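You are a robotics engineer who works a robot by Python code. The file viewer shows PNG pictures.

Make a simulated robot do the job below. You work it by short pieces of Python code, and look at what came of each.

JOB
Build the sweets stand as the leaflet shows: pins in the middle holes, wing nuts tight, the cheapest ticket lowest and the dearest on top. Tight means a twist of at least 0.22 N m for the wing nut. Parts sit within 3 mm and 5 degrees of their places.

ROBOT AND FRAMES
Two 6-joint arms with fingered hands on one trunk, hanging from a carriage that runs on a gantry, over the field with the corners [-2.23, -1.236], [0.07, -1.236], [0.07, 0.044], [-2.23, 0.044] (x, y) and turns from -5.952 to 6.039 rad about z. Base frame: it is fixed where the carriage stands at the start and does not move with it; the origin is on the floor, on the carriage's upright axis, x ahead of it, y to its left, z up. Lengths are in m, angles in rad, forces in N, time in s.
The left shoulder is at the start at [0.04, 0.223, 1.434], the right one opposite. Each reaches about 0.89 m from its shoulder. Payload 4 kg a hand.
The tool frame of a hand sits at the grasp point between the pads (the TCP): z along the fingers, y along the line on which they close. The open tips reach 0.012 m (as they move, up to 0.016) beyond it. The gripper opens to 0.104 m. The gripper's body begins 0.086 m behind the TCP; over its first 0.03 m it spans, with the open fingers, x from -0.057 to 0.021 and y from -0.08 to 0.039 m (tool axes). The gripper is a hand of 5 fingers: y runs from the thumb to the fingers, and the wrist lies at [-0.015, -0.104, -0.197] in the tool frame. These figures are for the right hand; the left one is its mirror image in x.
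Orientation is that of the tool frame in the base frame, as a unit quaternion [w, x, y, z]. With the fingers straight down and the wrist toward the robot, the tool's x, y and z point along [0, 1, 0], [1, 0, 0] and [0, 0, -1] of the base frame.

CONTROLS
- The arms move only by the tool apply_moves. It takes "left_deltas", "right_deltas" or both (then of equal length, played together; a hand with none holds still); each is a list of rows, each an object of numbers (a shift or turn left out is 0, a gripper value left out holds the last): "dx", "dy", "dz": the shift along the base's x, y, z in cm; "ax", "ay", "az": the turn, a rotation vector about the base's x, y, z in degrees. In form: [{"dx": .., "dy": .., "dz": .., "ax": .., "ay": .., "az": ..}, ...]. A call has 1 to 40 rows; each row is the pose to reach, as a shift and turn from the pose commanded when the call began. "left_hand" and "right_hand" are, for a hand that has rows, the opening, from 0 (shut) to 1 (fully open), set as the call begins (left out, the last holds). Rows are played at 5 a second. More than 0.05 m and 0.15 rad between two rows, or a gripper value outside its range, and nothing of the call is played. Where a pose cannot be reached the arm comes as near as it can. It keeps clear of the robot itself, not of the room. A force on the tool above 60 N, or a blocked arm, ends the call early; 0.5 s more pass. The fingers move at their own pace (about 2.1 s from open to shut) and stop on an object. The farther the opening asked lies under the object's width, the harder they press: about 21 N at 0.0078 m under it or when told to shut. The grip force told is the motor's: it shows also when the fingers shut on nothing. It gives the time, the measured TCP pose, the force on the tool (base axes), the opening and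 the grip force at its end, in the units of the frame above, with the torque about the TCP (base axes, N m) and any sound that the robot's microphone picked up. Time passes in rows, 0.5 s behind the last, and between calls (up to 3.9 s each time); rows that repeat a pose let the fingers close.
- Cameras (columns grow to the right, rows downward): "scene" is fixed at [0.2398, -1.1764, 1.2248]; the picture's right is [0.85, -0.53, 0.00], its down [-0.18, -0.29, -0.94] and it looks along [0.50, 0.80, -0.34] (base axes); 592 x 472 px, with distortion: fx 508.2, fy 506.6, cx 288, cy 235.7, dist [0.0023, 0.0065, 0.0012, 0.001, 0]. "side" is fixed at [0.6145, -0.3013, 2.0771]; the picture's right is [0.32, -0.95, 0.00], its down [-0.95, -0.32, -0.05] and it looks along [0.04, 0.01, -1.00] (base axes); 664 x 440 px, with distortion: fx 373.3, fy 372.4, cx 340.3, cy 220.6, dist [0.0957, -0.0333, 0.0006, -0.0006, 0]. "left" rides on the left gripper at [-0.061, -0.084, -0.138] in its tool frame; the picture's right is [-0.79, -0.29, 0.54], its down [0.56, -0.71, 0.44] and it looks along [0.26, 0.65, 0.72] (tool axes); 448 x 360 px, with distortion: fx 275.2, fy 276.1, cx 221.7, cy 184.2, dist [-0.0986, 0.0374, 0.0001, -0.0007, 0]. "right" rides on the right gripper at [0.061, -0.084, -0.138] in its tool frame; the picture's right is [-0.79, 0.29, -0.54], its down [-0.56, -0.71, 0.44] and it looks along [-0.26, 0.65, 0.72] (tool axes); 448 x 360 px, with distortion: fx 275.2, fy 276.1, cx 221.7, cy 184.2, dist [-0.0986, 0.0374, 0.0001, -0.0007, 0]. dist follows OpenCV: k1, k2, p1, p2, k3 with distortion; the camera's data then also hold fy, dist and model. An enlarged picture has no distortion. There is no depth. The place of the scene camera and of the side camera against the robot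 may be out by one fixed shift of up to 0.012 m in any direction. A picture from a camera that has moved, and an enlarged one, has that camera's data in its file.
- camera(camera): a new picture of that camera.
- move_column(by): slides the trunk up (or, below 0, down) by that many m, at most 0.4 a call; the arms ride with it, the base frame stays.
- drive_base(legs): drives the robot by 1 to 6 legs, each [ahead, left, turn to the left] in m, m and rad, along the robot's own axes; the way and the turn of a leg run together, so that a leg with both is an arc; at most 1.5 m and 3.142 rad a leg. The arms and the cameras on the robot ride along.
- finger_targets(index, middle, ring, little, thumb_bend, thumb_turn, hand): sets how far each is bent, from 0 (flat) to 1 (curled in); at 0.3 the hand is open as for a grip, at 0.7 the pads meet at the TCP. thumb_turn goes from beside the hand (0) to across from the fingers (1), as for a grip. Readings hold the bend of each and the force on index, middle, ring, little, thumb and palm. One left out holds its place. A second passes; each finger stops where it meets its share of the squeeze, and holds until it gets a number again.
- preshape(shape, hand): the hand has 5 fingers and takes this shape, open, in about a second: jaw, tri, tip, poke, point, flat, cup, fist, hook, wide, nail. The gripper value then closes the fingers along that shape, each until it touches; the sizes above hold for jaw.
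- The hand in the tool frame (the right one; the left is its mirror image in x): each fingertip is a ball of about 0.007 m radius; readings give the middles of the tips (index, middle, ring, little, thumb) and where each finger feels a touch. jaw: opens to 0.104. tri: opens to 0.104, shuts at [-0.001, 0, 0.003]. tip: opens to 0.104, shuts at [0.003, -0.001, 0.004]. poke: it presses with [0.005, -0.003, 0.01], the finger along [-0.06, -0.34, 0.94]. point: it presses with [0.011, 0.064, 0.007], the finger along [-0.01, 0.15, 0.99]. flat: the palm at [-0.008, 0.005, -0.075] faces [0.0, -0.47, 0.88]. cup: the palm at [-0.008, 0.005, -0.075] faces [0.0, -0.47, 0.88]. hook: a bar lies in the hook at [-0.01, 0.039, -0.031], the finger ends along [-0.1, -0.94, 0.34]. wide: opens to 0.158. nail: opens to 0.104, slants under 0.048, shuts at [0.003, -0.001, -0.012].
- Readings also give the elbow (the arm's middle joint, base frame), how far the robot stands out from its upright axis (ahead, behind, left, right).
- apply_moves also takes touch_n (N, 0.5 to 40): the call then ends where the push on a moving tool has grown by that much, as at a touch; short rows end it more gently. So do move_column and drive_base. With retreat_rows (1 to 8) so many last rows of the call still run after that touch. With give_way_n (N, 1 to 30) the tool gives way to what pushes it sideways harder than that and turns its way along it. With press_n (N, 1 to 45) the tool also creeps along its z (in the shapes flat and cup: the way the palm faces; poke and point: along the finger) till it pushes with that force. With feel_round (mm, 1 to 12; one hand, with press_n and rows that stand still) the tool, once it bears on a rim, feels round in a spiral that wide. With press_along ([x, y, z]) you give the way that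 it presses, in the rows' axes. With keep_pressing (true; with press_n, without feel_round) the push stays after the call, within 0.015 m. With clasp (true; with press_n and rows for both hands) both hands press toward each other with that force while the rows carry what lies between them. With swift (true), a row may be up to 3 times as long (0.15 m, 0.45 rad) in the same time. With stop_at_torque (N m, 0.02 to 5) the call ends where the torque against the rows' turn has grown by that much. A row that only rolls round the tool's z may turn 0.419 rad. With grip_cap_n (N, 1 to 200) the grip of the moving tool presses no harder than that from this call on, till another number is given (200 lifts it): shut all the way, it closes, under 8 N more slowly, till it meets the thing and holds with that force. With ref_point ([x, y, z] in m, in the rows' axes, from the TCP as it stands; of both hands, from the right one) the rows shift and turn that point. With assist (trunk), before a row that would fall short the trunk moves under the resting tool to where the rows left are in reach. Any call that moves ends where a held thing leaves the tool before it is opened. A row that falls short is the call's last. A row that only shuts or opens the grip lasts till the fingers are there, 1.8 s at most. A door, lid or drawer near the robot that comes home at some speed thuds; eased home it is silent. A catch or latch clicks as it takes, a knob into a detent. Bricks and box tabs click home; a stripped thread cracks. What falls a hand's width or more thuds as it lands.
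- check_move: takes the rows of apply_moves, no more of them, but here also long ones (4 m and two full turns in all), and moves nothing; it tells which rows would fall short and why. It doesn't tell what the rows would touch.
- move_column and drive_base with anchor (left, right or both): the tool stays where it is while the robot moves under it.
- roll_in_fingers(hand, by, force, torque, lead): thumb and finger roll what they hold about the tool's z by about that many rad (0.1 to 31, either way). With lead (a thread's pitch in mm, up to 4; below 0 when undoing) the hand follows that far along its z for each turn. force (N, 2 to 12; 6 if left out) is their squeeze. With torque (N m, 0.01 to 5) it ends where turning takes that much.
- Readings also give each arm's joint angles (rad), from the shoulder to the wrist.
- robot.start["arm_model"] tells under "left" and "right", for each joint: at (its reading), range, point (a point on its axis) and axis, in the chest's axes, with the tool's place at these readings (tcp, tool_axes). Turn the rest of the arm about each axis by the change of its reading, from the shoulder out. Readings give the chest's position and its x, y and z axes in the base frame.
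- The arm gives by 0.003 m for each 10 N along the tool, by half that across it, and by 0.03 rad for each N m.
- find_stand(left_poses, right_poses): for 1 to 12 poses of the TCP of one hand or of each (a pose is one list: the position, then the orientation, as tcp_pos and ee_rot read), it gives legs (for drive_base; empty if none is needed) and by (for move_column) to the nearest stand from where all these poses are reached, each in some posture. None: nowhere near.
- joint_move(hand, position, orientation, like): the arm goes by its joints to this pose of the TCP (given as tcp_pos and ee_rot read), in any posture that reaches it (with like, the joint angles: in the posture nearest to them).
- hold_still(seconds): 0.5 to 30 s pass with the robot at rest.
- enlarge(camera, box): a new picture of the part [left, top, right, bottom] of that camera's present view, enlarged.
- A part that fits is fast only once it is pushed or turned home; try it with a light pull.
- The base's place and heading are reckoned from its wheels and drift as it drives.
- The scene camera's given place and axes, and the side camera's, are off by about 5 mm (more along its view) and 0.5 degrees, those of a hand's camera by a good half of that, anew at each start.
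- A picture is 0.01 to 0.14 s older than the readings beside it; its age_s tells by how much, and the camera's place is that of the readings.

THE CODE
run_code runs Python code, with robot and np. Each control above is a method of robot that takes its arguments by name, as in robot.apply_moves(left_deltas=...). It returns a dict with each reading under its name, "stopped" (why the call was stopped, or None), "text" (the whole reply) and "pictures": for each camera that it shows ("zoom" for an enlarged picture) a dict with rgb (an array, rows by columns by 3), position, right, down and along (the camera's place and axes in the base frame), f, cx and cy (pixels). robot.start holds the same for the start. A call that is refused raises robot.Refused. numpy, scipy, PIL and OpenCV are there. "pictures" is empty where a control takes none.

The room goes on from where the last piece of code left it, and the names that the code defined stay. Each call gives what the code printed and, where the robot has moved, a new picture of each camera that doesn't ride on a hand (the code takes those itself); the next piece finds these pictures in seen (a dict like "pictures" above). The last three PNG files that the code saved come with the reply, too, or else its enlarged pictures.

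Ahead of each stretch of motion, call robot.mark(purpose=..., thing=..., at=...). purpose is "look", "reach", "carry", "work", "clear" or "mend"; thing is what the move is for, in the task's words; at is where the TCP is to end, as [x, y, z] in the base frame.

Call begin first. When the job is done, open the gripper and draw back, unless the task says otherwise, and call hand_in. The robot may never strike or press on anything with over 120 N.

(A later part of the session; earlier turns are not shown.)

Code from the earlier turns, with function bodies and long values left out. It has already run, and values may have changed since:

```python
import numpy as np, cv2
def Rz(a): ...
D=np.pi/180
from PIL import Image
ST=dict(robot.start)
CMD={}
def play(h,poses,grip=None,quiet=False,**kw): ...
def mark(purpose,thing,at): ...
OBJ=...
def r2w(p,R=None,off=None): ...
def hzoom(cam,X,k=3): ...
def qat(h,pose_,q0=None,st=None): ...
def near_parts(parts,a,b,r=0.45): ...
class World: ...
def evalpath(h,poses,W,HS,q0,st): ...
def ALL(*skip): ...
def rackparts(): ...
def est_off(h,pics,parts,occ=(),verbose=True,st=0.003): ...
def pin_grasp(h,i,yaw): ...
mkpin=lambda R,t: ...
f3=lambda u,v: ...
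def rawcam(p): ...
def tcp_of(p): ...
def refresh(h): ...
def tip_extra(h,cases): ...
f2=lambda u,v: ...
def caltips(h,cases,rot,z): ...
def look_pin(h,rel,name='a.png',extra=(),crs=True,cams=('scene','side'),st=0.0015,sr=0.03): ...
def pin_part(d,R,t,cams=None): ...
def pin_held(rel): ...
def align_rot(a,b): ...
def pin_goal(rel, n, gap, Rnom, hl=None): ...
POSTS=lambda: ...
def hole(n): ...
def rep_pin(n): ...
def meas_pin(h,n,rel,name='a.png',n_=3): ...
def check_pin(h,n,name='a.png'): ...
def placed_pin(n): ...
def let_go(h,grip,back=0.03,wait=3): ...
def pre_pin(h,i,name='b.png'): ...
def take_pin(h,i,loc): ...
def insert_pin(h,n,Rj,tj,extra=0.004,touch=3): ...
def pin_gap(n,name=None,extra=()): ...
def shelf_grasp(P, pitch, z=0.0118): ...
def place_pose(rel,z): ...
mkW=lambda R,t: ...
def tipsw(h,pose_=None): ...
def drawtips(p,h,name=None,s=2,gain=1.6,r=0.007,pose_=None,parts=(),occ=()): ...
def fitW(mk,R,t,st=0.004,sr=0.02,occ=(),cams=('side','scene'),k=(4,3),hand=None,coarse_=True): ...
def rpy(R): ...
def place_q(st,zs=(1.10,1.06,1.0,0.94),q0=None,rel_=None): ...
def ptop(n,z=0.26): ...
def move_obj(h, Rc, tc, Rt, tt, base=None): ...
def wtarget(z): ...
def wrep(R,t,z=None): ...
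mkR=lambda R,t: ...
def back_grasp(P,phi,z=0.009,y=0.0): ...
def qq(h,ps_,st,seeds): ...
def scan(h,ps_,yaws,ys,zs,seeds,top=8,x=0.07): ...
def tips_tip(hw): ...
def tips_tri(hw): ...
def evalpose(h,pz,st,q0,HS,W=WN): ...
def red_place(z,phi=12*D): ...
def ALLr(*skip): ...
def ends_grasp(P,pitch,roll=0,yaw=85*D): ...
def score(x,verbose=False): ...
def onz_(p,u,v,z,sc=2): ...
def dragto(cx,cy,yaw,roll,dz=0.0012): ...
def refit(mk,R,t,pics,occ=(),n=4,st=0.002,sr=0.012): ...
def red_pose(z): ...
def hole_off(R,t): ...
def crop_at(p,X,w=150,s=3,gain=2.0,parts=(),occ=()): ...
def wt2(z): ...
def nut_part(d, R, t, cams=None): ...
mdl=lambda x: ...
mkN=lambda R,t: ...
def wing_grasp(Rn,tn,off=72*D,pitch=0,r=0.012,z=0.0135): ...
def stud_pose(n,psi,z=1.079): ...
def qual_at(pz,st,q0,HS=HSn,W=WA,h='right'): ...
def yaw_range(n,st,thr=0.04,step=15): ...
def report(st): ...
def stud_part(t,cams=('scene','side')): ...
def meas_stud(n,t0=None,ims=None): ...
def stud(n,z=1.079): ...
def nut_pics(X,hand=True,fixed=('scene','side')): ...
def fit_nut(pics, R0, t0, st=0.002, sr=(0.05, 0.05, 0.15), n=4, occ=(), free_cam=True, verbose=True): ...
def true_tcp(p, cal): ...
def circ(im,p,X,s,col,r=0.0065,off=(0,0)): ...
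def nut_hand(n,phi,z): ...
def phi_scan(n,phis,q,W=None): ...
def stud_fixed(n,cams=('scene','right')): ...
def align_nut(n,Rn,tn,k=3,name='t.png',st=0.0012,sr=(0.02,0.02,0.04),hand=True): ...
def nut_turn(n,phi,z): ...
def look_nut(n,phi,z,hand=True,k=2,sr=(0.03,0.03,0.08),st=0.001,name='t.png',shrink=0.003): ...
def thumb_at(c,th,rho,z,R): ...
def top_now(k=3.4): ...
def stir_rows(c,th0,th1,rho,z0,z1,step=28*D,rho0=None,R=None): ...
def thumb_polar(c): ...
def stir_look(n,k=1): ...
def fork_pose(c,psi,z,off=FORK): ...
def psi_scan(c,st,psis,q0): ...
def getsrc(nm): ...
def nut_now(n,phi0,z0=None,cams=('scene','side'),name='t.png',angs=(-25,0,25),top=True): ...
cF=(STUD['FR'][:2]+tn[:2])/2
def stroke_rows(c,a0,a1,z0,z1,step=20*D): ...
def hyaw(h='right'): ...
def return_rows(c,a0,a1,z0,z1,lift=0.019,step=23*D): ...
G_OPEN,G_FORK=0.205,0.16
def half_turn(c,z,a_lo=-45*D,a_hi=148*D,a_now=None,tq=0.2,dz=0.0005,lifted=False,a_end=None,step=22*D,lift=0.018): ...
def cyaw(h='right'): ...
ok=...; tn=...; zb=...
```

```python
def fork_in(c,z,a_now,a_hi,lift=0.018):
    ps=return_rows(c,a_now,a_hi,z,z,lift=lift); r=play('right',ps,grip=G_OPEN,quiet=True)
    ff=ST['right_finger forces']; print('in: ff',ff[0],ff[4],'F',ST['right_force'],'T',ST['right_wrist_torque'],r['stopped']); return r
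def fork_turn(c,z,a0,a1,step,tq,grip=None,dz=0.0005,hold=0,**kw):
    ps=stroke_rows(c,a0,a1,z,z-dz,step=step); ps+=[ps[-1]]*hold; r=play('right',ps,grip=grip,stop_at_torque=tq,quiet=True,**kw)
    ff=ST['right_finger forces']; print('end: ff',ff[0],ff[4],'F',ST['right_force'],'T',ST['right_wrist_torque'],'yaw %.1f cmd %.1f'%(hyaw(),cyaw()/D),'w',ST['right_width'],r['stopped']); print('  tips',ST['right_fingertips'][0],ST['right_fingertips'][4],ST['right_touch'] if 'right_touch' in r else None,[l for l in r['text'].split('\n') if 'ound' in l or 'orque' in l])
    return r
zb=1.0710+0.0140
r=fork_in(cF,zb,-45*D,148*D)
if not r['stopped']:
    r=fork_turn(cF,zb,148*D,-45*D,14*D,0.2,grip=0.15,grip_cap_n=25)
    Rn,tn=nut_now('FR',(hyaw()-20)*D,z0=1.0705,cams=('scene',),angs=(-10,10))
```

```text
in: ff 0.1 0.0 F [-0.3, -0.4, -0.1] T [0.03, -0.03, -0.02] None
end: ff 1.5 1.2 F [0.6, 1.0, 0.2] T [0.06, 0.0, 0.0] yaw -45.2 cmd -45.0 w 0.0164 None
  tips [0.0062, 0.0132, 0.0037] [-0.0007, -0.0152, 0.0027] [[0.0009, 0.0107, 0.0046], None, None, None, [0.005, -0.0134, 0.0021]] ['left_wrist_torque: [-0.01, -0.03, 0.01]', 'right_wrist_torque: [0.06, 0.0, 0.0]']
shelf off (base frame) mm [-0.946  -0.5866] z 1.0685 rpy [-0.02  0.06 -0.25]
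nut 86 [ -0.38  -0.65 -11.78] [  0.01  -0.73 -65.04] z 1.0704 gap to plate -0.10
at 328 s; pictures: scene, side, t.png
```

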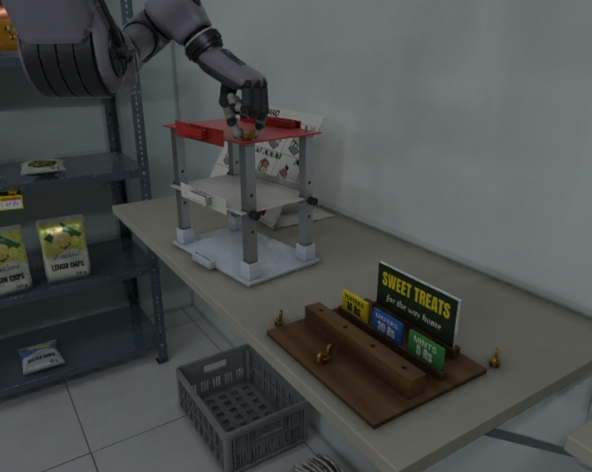

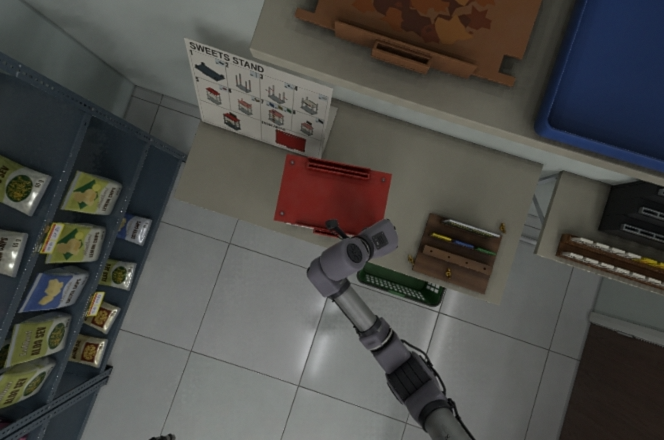

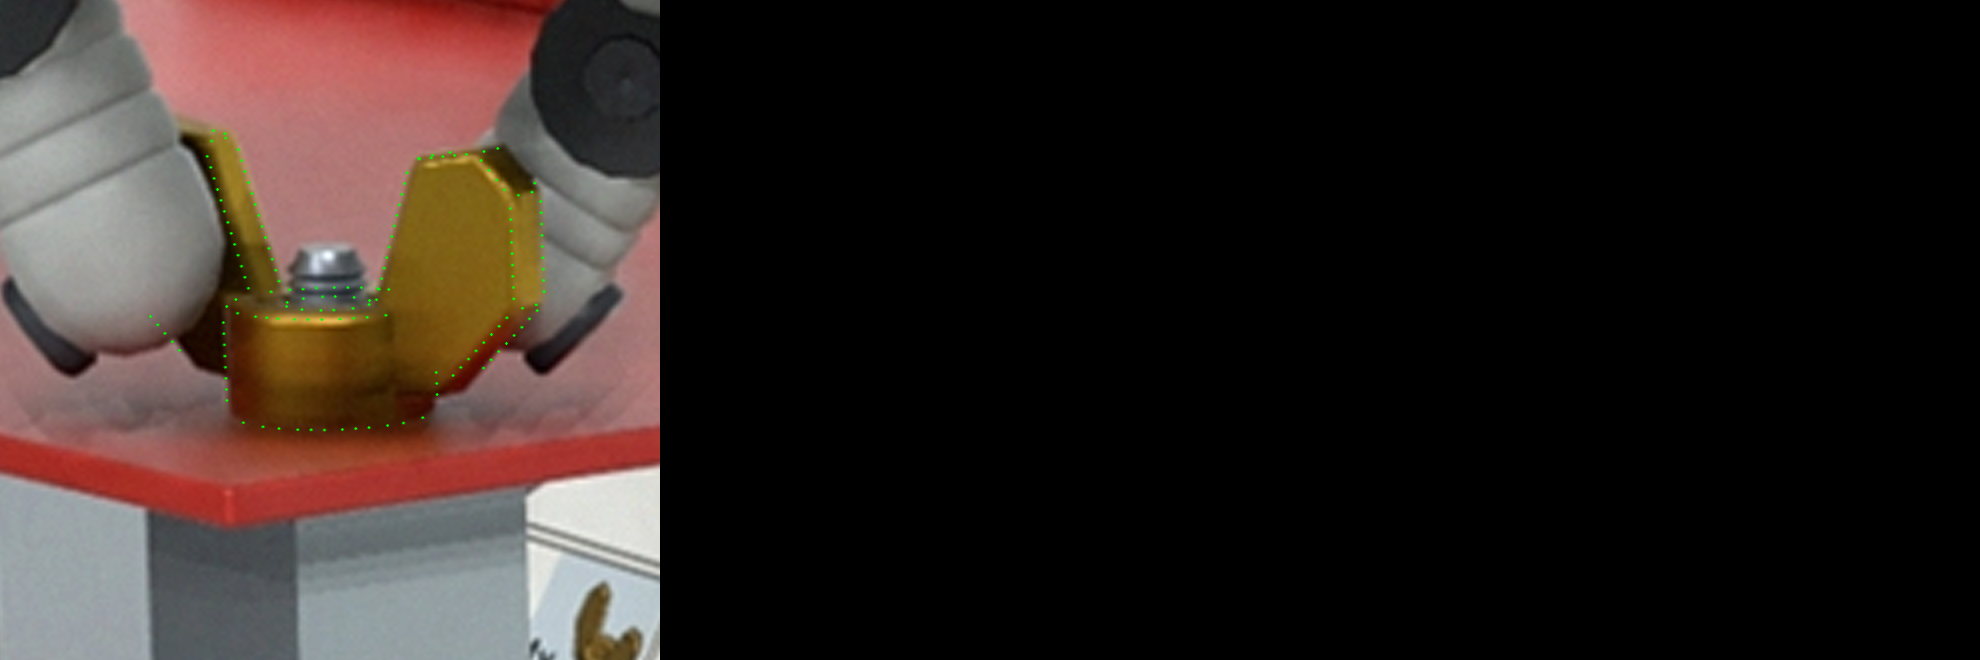

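```python
zb=1.0704+0.0145
r=fork_in(cF,zb,-45*D,148*D)
if not r['stopped']:
    r=fork_turn(cF,zb,148*D,-45*D,6*D,0.25,grip=0.145,dz=0.0003)
    print(r['text'][:300])
    Rn,tn=nut_now('FR',(hyaw()-15)*D,z0=1.0704,cams=('scene',),angs=(-10,10))
    hp=hzoom('right',tn+[0,0,0.01],3); Image.fromarray(np.clip(hp['rgb']*1.8,0,255).astype(np.uint8)).resize((896,720)).save('t2.png')
```

```text
in: ff 0.1 0.0 F [1.0, 0.0, 0.4] T [-0.01, 0.0, 0.0] None
end: ff 2.5 1.4 F [-0.1, 1.4, -1.3] T [0.01, 0.0, 0.08] yaw -45.1 cmd -45.0 w 0.0127 None
  tips [0.0071, 0.0133, 0.0033] [-0.0008, -0.0166, 0.0025] [[0.0025, 0.0124, 0.0043], None, None, None, [0.0046, -0.0141, 0.0023]] ['left_wrist_torque: [-0.01, 0.03, -0.02]', 'right_wrist_torque: [0.01, 0.0, 0.08]']
t: 338.3
left_tcp_pos: [0.0469, -0.0919, 1.1759]
left_ee_rot: [0.001, 0.331, 0.944, -0.003]
left_force: [0.0, 0.3, 0.5]
left_wrist_torque: [-0.01, 0.03, -0.02]
left_width: 0.0351
left_grip_force: 0.1
left_shape: tri
left_bend: [0.57, 0.57, 0.95, 0.96, 0.57, 1.0]
left_finger forces: [0.0, 0.1, 0.0, 0
shelf off (base frame) mm [-1.2321 -1.2531] z 1.0684 rpy [-0.01  0.04 -0.24]
nut 95 [ -0.09  -1.64 -12.22] [ -0.39  -0.44 -63.03] z 1.0700 gap to plate -0.49
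at 338 s; pictures: scene, side, t.png, t2.png
```

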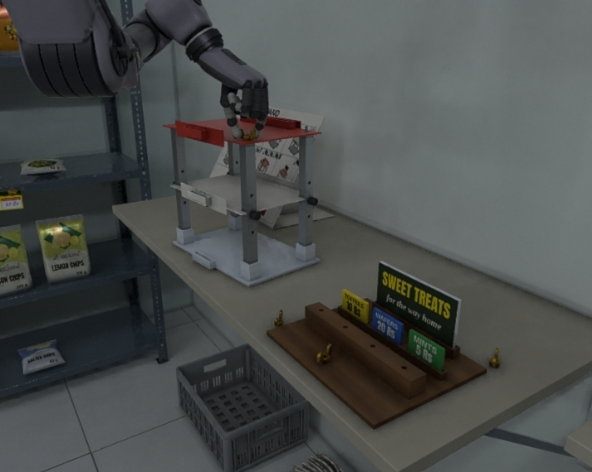

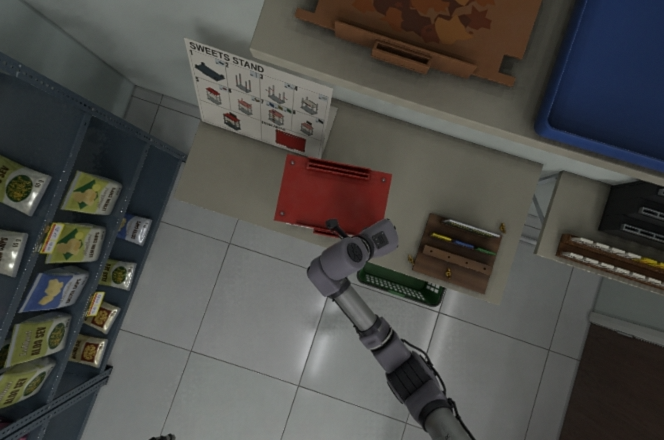

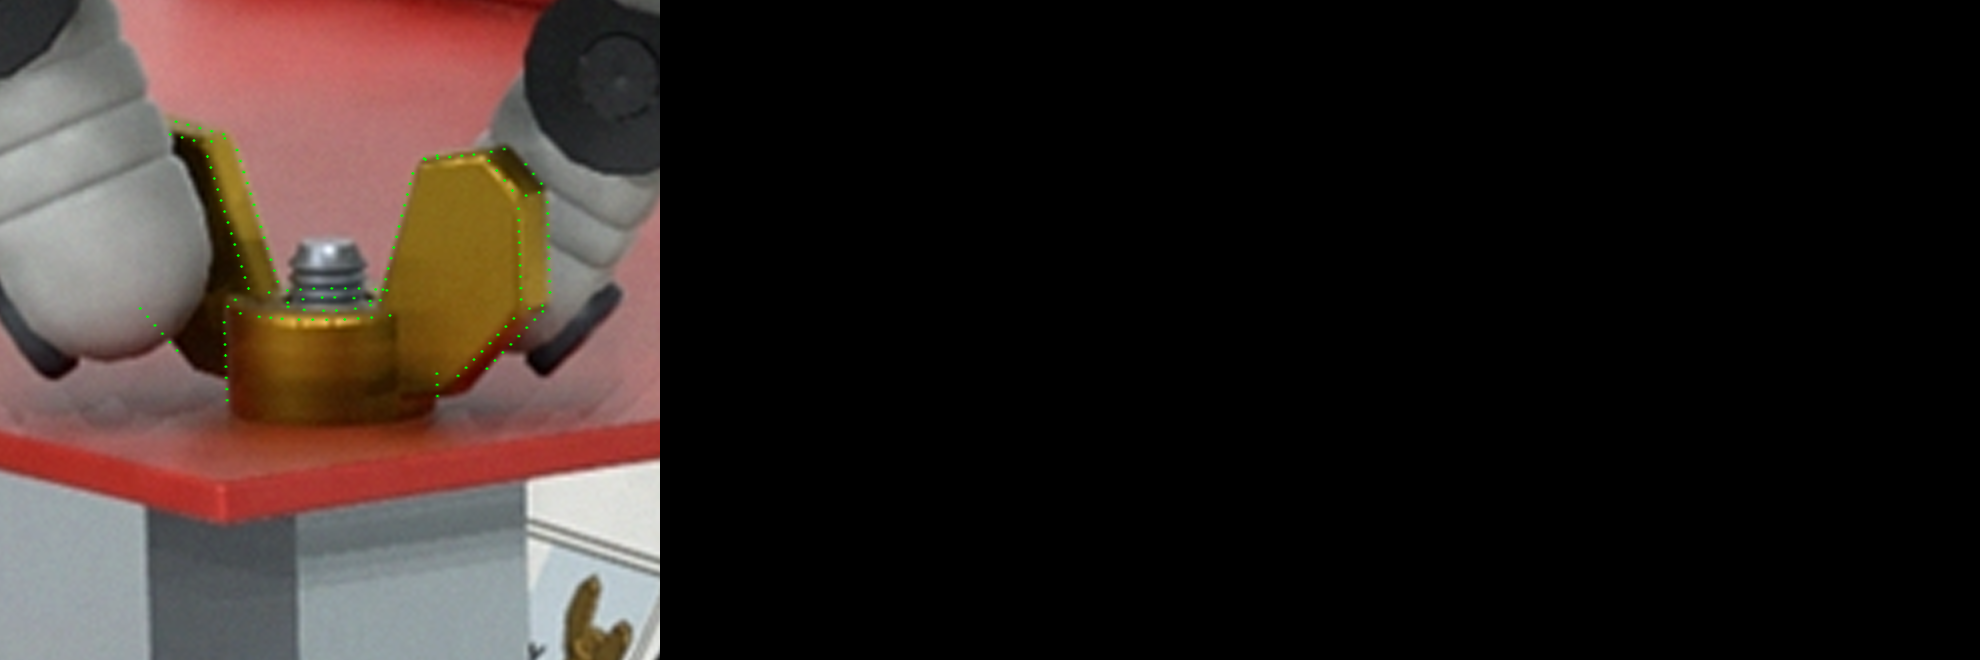

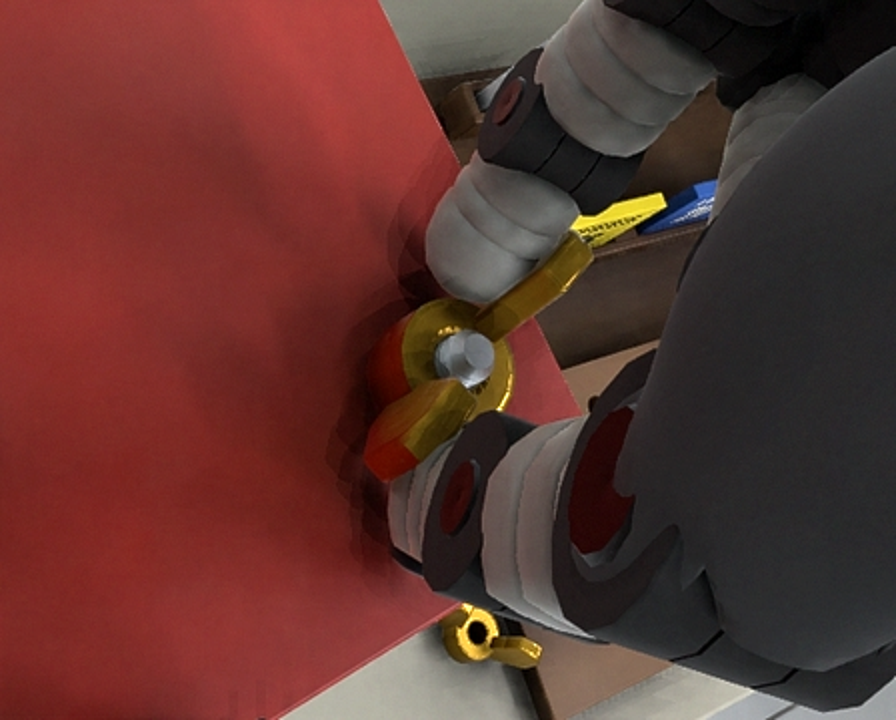

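```python
cF=cF+np.array([0.0003,0.0007])
zb=1.0700+0.0148
r=fork_in(cF,zb,-45*D,148*D)
if not r['stopped']:
    r=fork_turn(cF,zb,148*D,-45*D,6*D,0.25,grip=0.145,dz=0.0003)
    Rn,tn=nut_now('FR',(hyaw()-15)*D,z0=1.0700,cams=('scene',),angs=(-10,10))
    hp=hzoom('right',tn+[0,0,0.01],3); Image.fromarray(np.clip(hp['rgb']*1.8,0,255).astype(np.uint8)).resize((896,720)).save('t2.png')
```

```text
in: ff 0.0 0.0 F [0.4, 0.6, -0.3] T [-0.01, 0.01, -0.01] None
end: ff 8.0 5.9 F [-1.2, 2.4, 0.5] T [0.01, -0.02, 0.19] yaw 42.6 cmd 42.6 w 0.0156 stopped in row 20 (right hand): the torque grew by the amount asked; the commanded pose is now the measured one
  tips [0.0067, 0.013, 0.0037] [-0.0057, -0.015, 0.0018] [[0.0022, 0.0116, 0.0039], None, None, None, [0.0016, -0.0149, 0.0]] ['left_wrist_torque: [0.01, 0.02, 0.01]', 'right_wrist_torque: [0.01, -0.02, 0.19]', 'stopped in row 20 (right hand): the torque grew by the amount asked; the commanded pose is now the measured one']
shelf off (base frame) mm [ 1.1842 -1.1339] z 1.0685 rpy [ 0.05  0.02 -1.13]
nut 43 [  0.43  -0.14 -12.1 ] [ 0.41  0.14 36.84] z 1.0701 gap to plate -0.23
at 347 s; pictures: scene, side, t.png, t2.png
```

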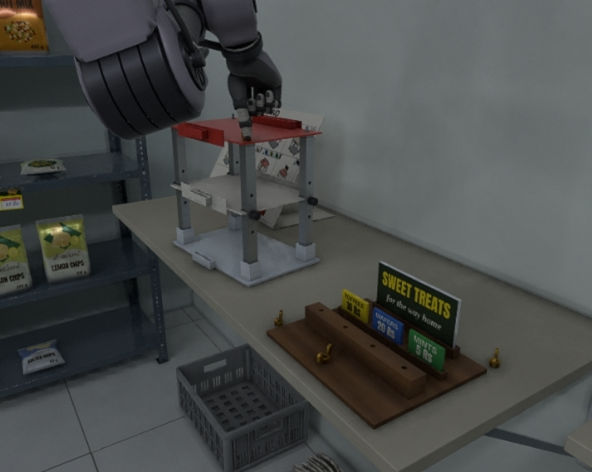

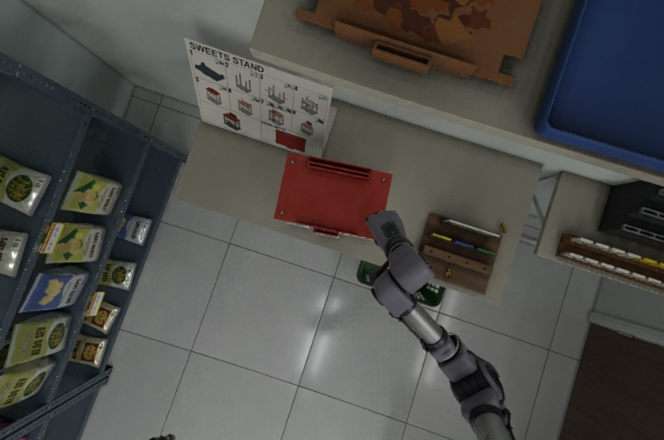

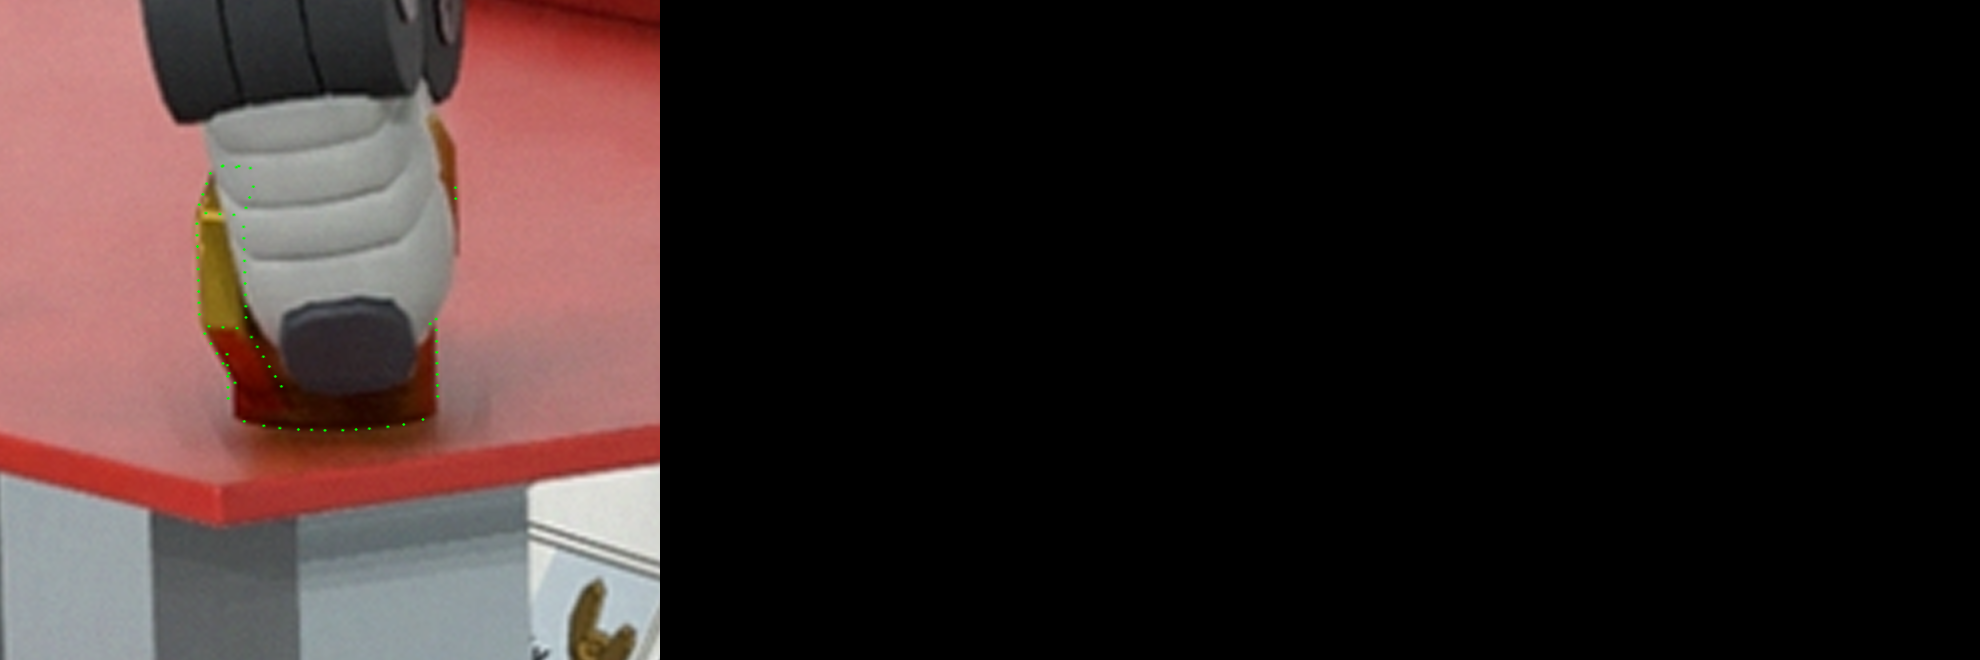

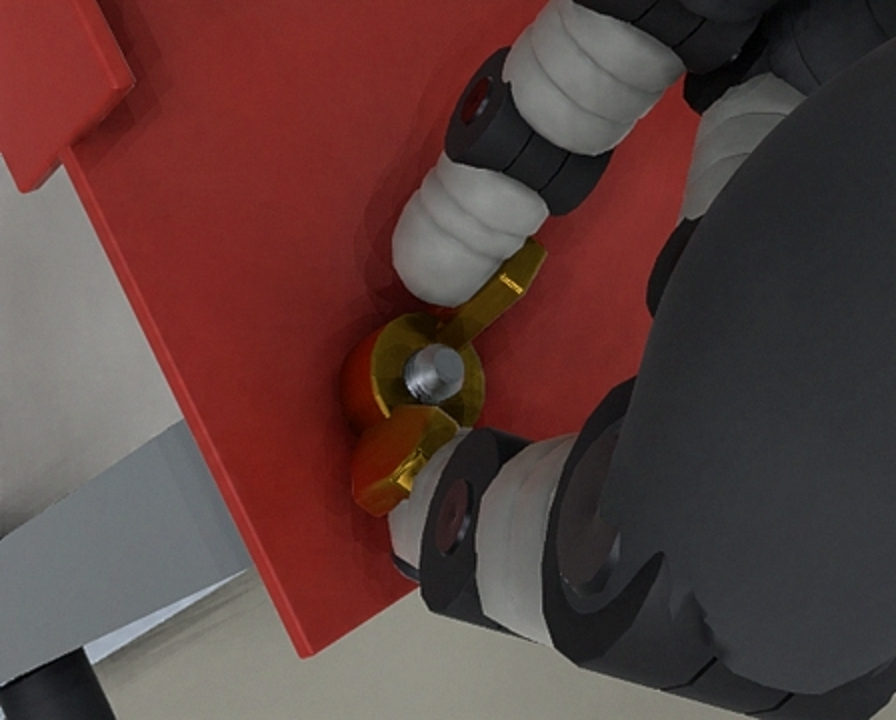

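```python
def snug_rows(ang,step,sh0,sh1,cen=np.array([0.0005,-0.001,0.0036]),h='right'):
    p0,R0=CMD[h]; c=p0+R0@cen; n=int(round(abs(ang)/step)); out=[]
    for k in range(1,n+1):
        s=k/n; R=Rz(ang*s)@R0; sh=sh0*min(1,k/2)+sh1*s
        out.append((c-R@(cen-np.array([sh,0,0])),R))
    return out
def tq_rep(r):
    ff=ST['right_finger forces']; print('ff',ff[0],ff[4],'F',ST['right_force'],'T',ST['right_wrist_torque'],'yaw %.1f'%hyaw(),'w',ST['right_width'],r['stopped']); print('  tips',ST['right_fingertips'][0],ST['right_fingertips'][4],ST.get('right_touch'),[l for l in r['text'].split('\n') if 'sound' in l.lower() or 'crack' in l])
ps=snug_rows(-48*D,4*D,0.002,0.0015)
r=play('right',ps,stop_at_torque=0.14,quiet=True); tq_rep(r)
Rn,tn=nut_now('FR',(hyaw())*D,z0=1.0700,cams=('scene',),angs=(-10,10))
hp=hzoom('right',tn+[0,0,0.01],3); Image.fromarray(np.clip(hp['rgb']*1.8,0,255).astype(np.uint8)).resize((896,720)).save('t2.png')
```

```text
ff 7.3 9.8 F [0.0, -1.6, 1.1] T [0.04, 0.04, 0.27] yaw 27.9 w 0.014 stopped in row 5 (right hand): the torque grew by the amount asked; the commanded pose is now the measured one
  tips [0.0067, 0.013, 0.0037] [-0.0069, -0.015, 0.0018] [[0.0026, 0.0127, 0.0033], None, None, None, [-0.0018, -0.0166, -0.0008]] []
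shelf off (base frame) mm [ 1.2719 -0.976 ] z 1.0685 rpy [ 0.03 -0.04 -1.38]
nut 64 [ -0.21  -0.01 -12.18] [ 0.12  0.22 27.41] z 1.0700 gap to plate -0.26
at 349 s; pictures: scene, side, t.png, t2.png
```

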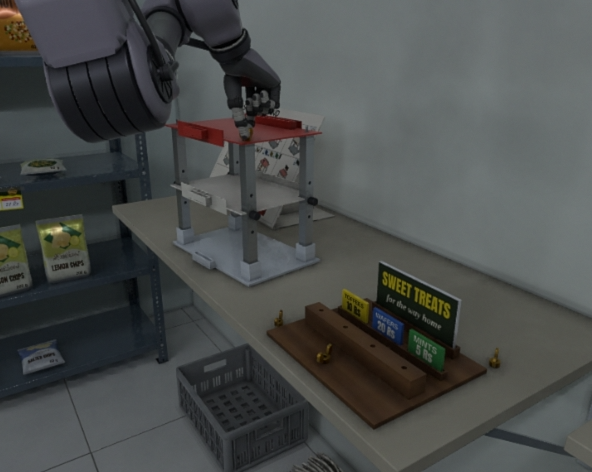

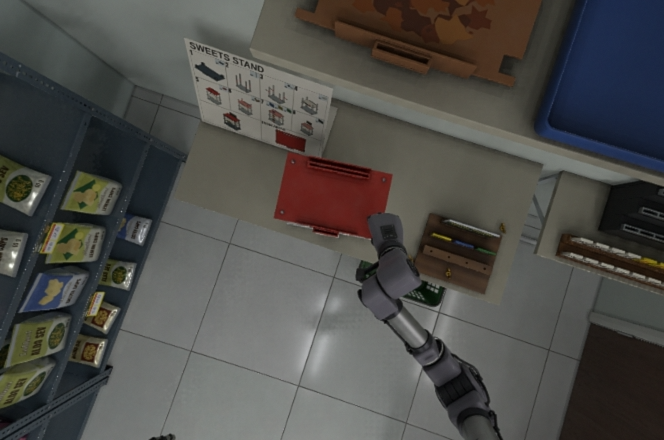

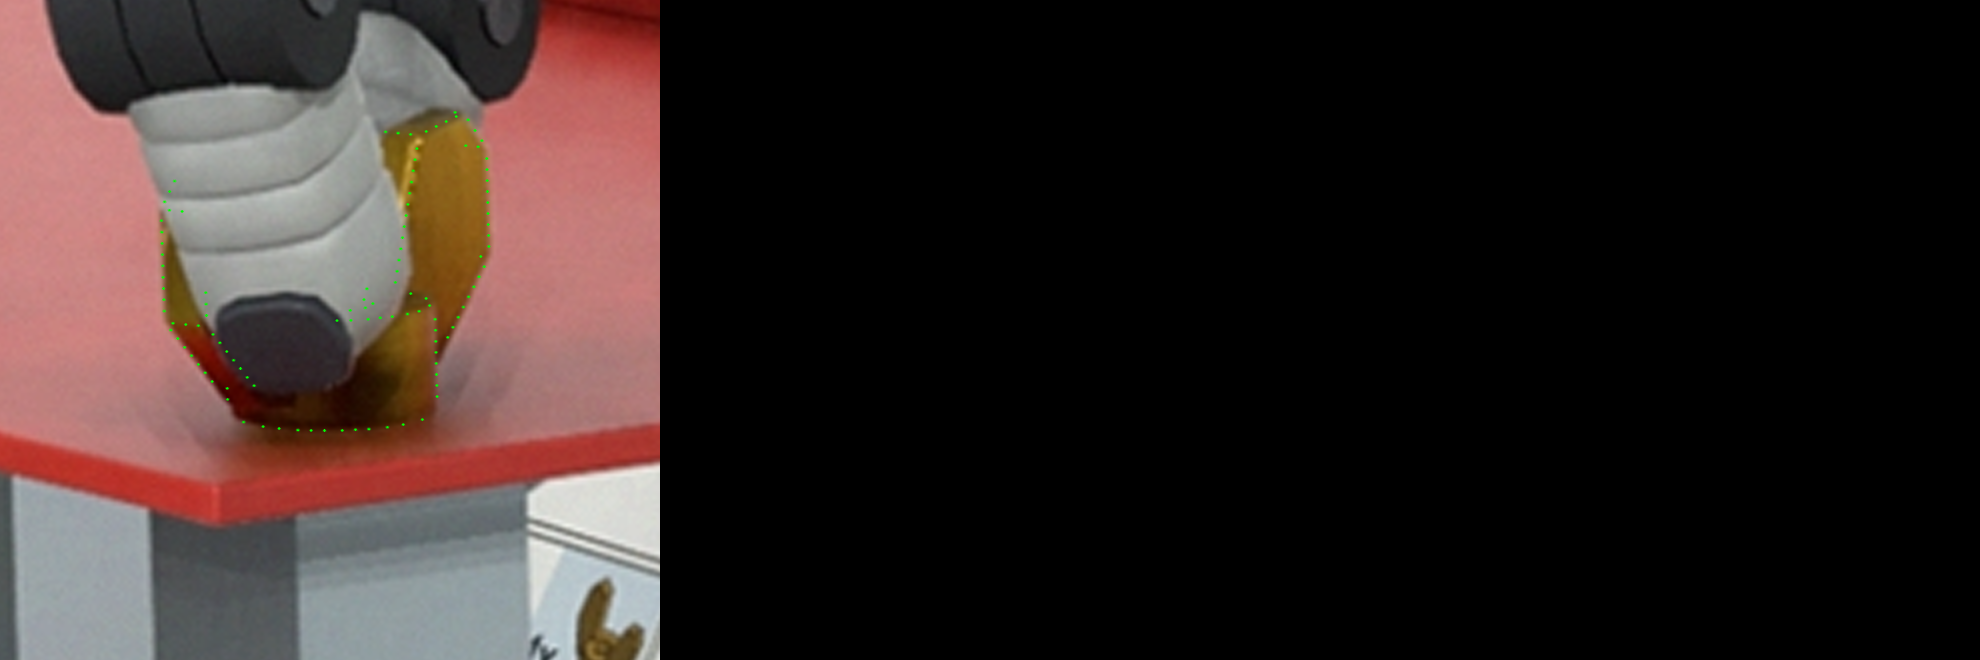

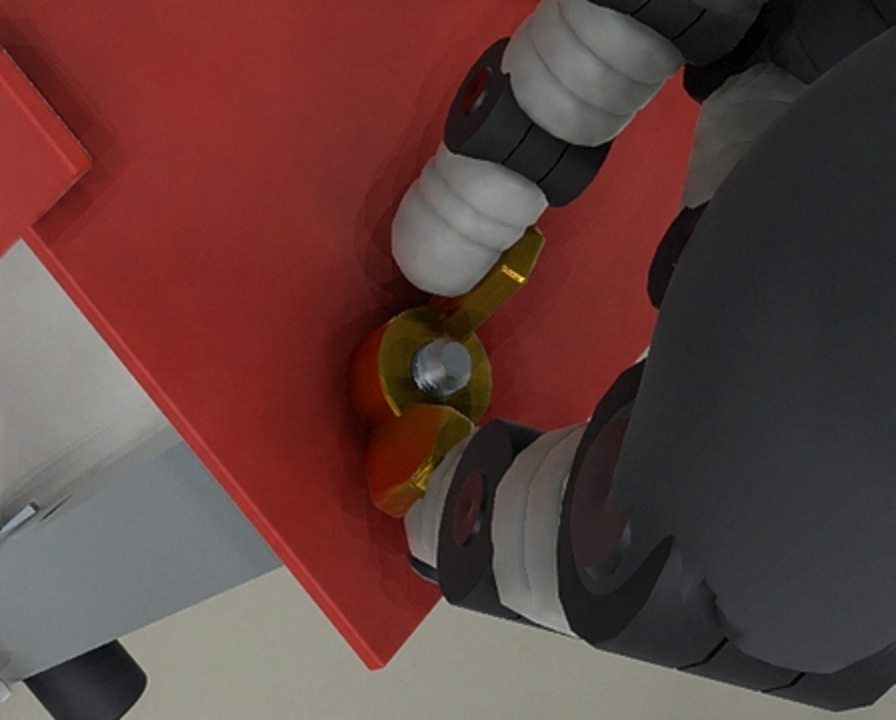

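```python
ps=snug_rows(-20*D,4*D,-0.0007,0.0008,cen=np.array([-0.0003,-0.001,0.0036])); ps+=[ps[-1]]*2
r=play('right',ps,stop_at_torque=0.22,quiet=True); tq_rep(r)
print([l for l in r['text'].split('\n') if 'mean' in l])
Rn,tn=nut_now('FR',(hyaw())*D,z0=1.0700,cams=('scene',),angs=(-10,10))
Ts=[]
for k in range(6):
    rr=robot.camera(camera='right'); Ts.append(rr.get('right_wrist_torque'))
print(Ts, list(rr.keys())[:12])
```

```text
ff 14.6 12.7 F [-0.6, 2.0, -0.8] T [0.05, 0.12, 0.44] yaw 8.0 w 0.0131 None
  tips [0.0067, 0.013, 0.0037] [-0.0095, -0.0147, 0.0015] [[0.0033, 0.0137, 0.0043], None, None, None, [-0.0033, -0.0164, -0.0015]] []
['left_mean force: [-0.26, -0.23, 0.17]', 'right_mean force: [-0.84, 1.12, -0.81]']
shelf off (base frame) mm [ 2.4925 -1.9882] z 1.0686 rpy [ 0.06 -0.04 -1.84]
nut 68 [ -0.73   0.11 -12.48] [ 0.01 -0.3   6.72] z 1.0697 gap to plate -0.62
[None, None, None, None, None, None] ['stopped', 'text', 'taken', 'pictures']
at 351 s; pictures: scene, side, t.png
```

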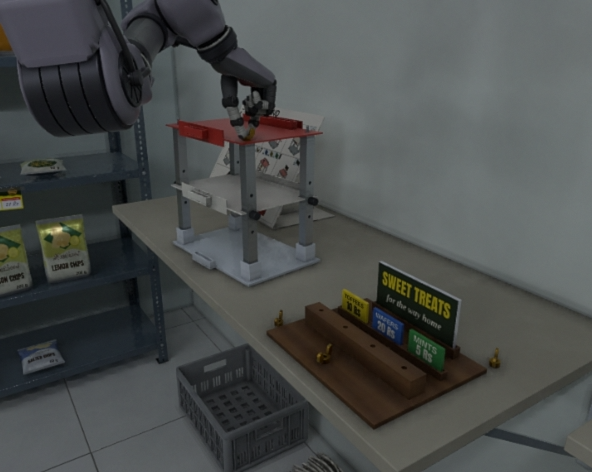

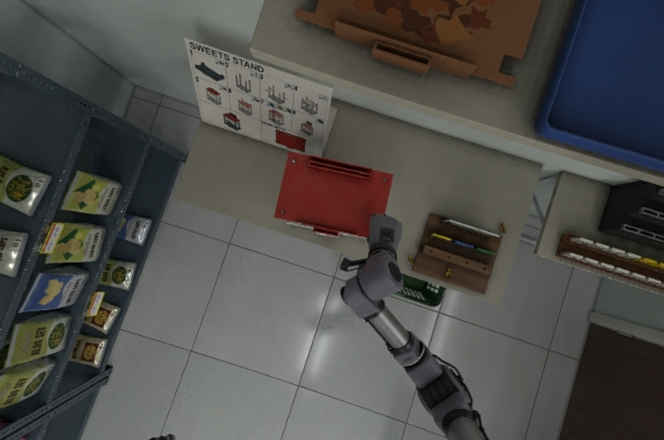

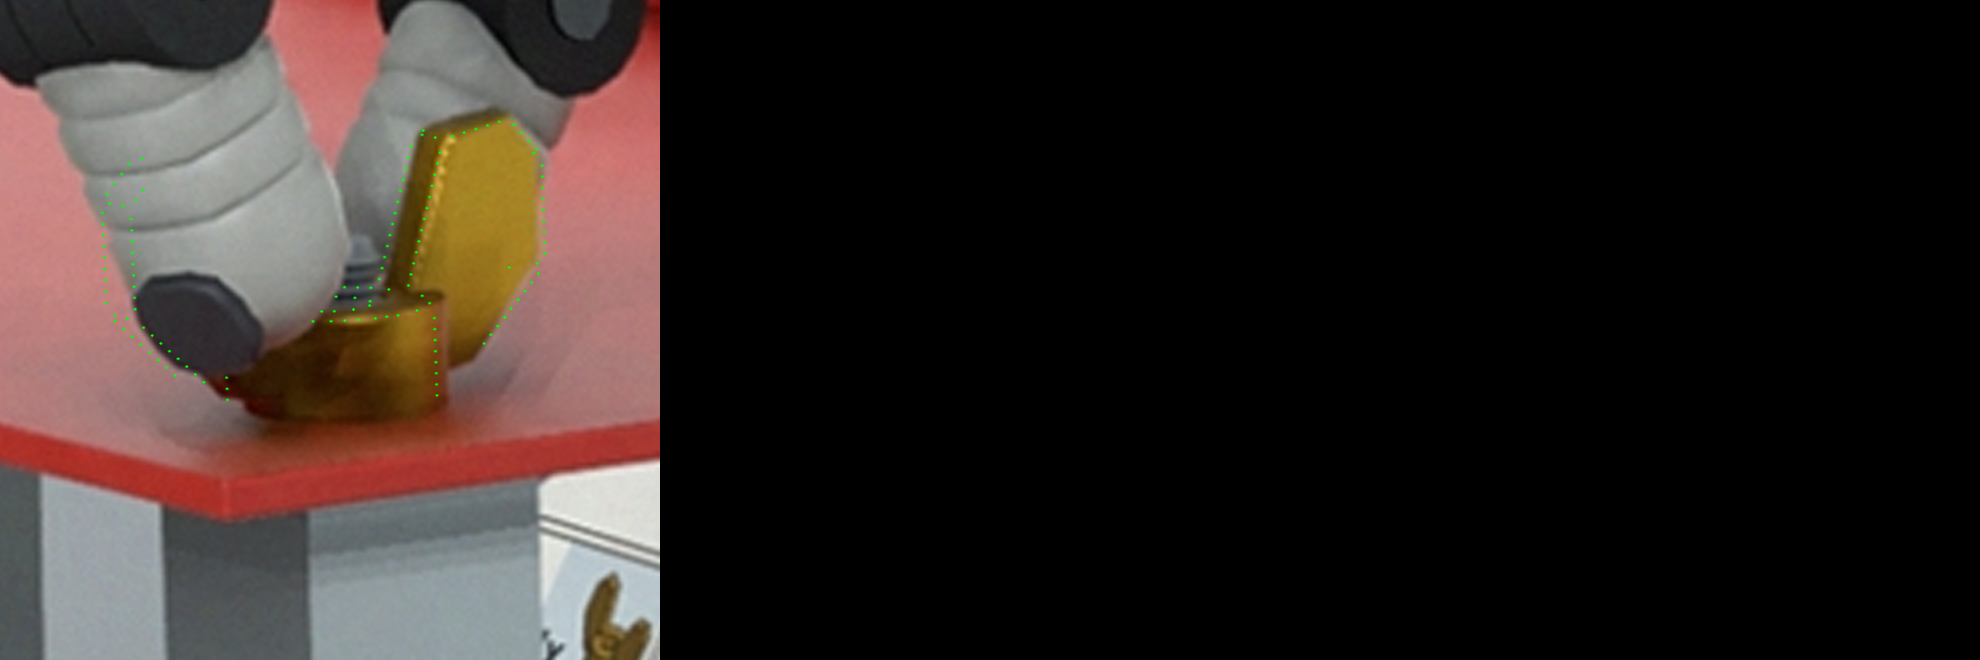

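```python
def release_fork(lift=0.045,back=26*D,grip=0.25):
    p0,R0=CMD['right']; cen=np.array([0.0005,-0.001,0.0036]); c=p0+R0@cen; ps=[]
    for a,dz in [(0.3,0),(0.62,0),(0.92,0.002),(1.0,0.012),(1.0,0.028),(1.0,lift)]:
        R=Rz(back*a)@R0; ps.append((c-R@cen+[0,0,dz],R))
    mark('clear','wing nut',ps[-1][0]); return play('right',ps,grip=grip)
r=release_fork(grip=0.18)
Rn,tn=nut_now('FR',12*D,z0=1.0700,cams=('scene',),angs=(-10,10))
OBJ['nut2']=mkN(Rn,tn); 
print(getsrc('fitW')); print(getsrc('pin_gap')); print(getsrc('wrep'))
```

```text
t=353.0 right p [ 0.6654 -0.3744  1.1332] err mm [1.4 0.8 0.2] deg [ 0.16 -0.22 -0.61] F [0.0, -0.4, -0.1] T [-0.01, 0.0, 0.03] w 0.0161 g 0.0 ff [0.0, 0.0, 0.0, 0.0, 0.1, 0.0] q [ 0.16  0.27  1.9  -0.   -1.47  0.46] chest z 1.5193 stopped None
    {"right joints allow a turn about the tool's z of": [1.396, -2.094]}
shelf off (base frame) mm [ 0.2473 -0.2241] z 1.0684 rpy [ 0.    0.02 -0.78]
nut 117 [  0.15   0.04 -12.06] [-0.14  0.23 16.02] z 1.0701 gap to plate -0.24
None
None
None
at 353 s; pictures: scene, side, t.png
```

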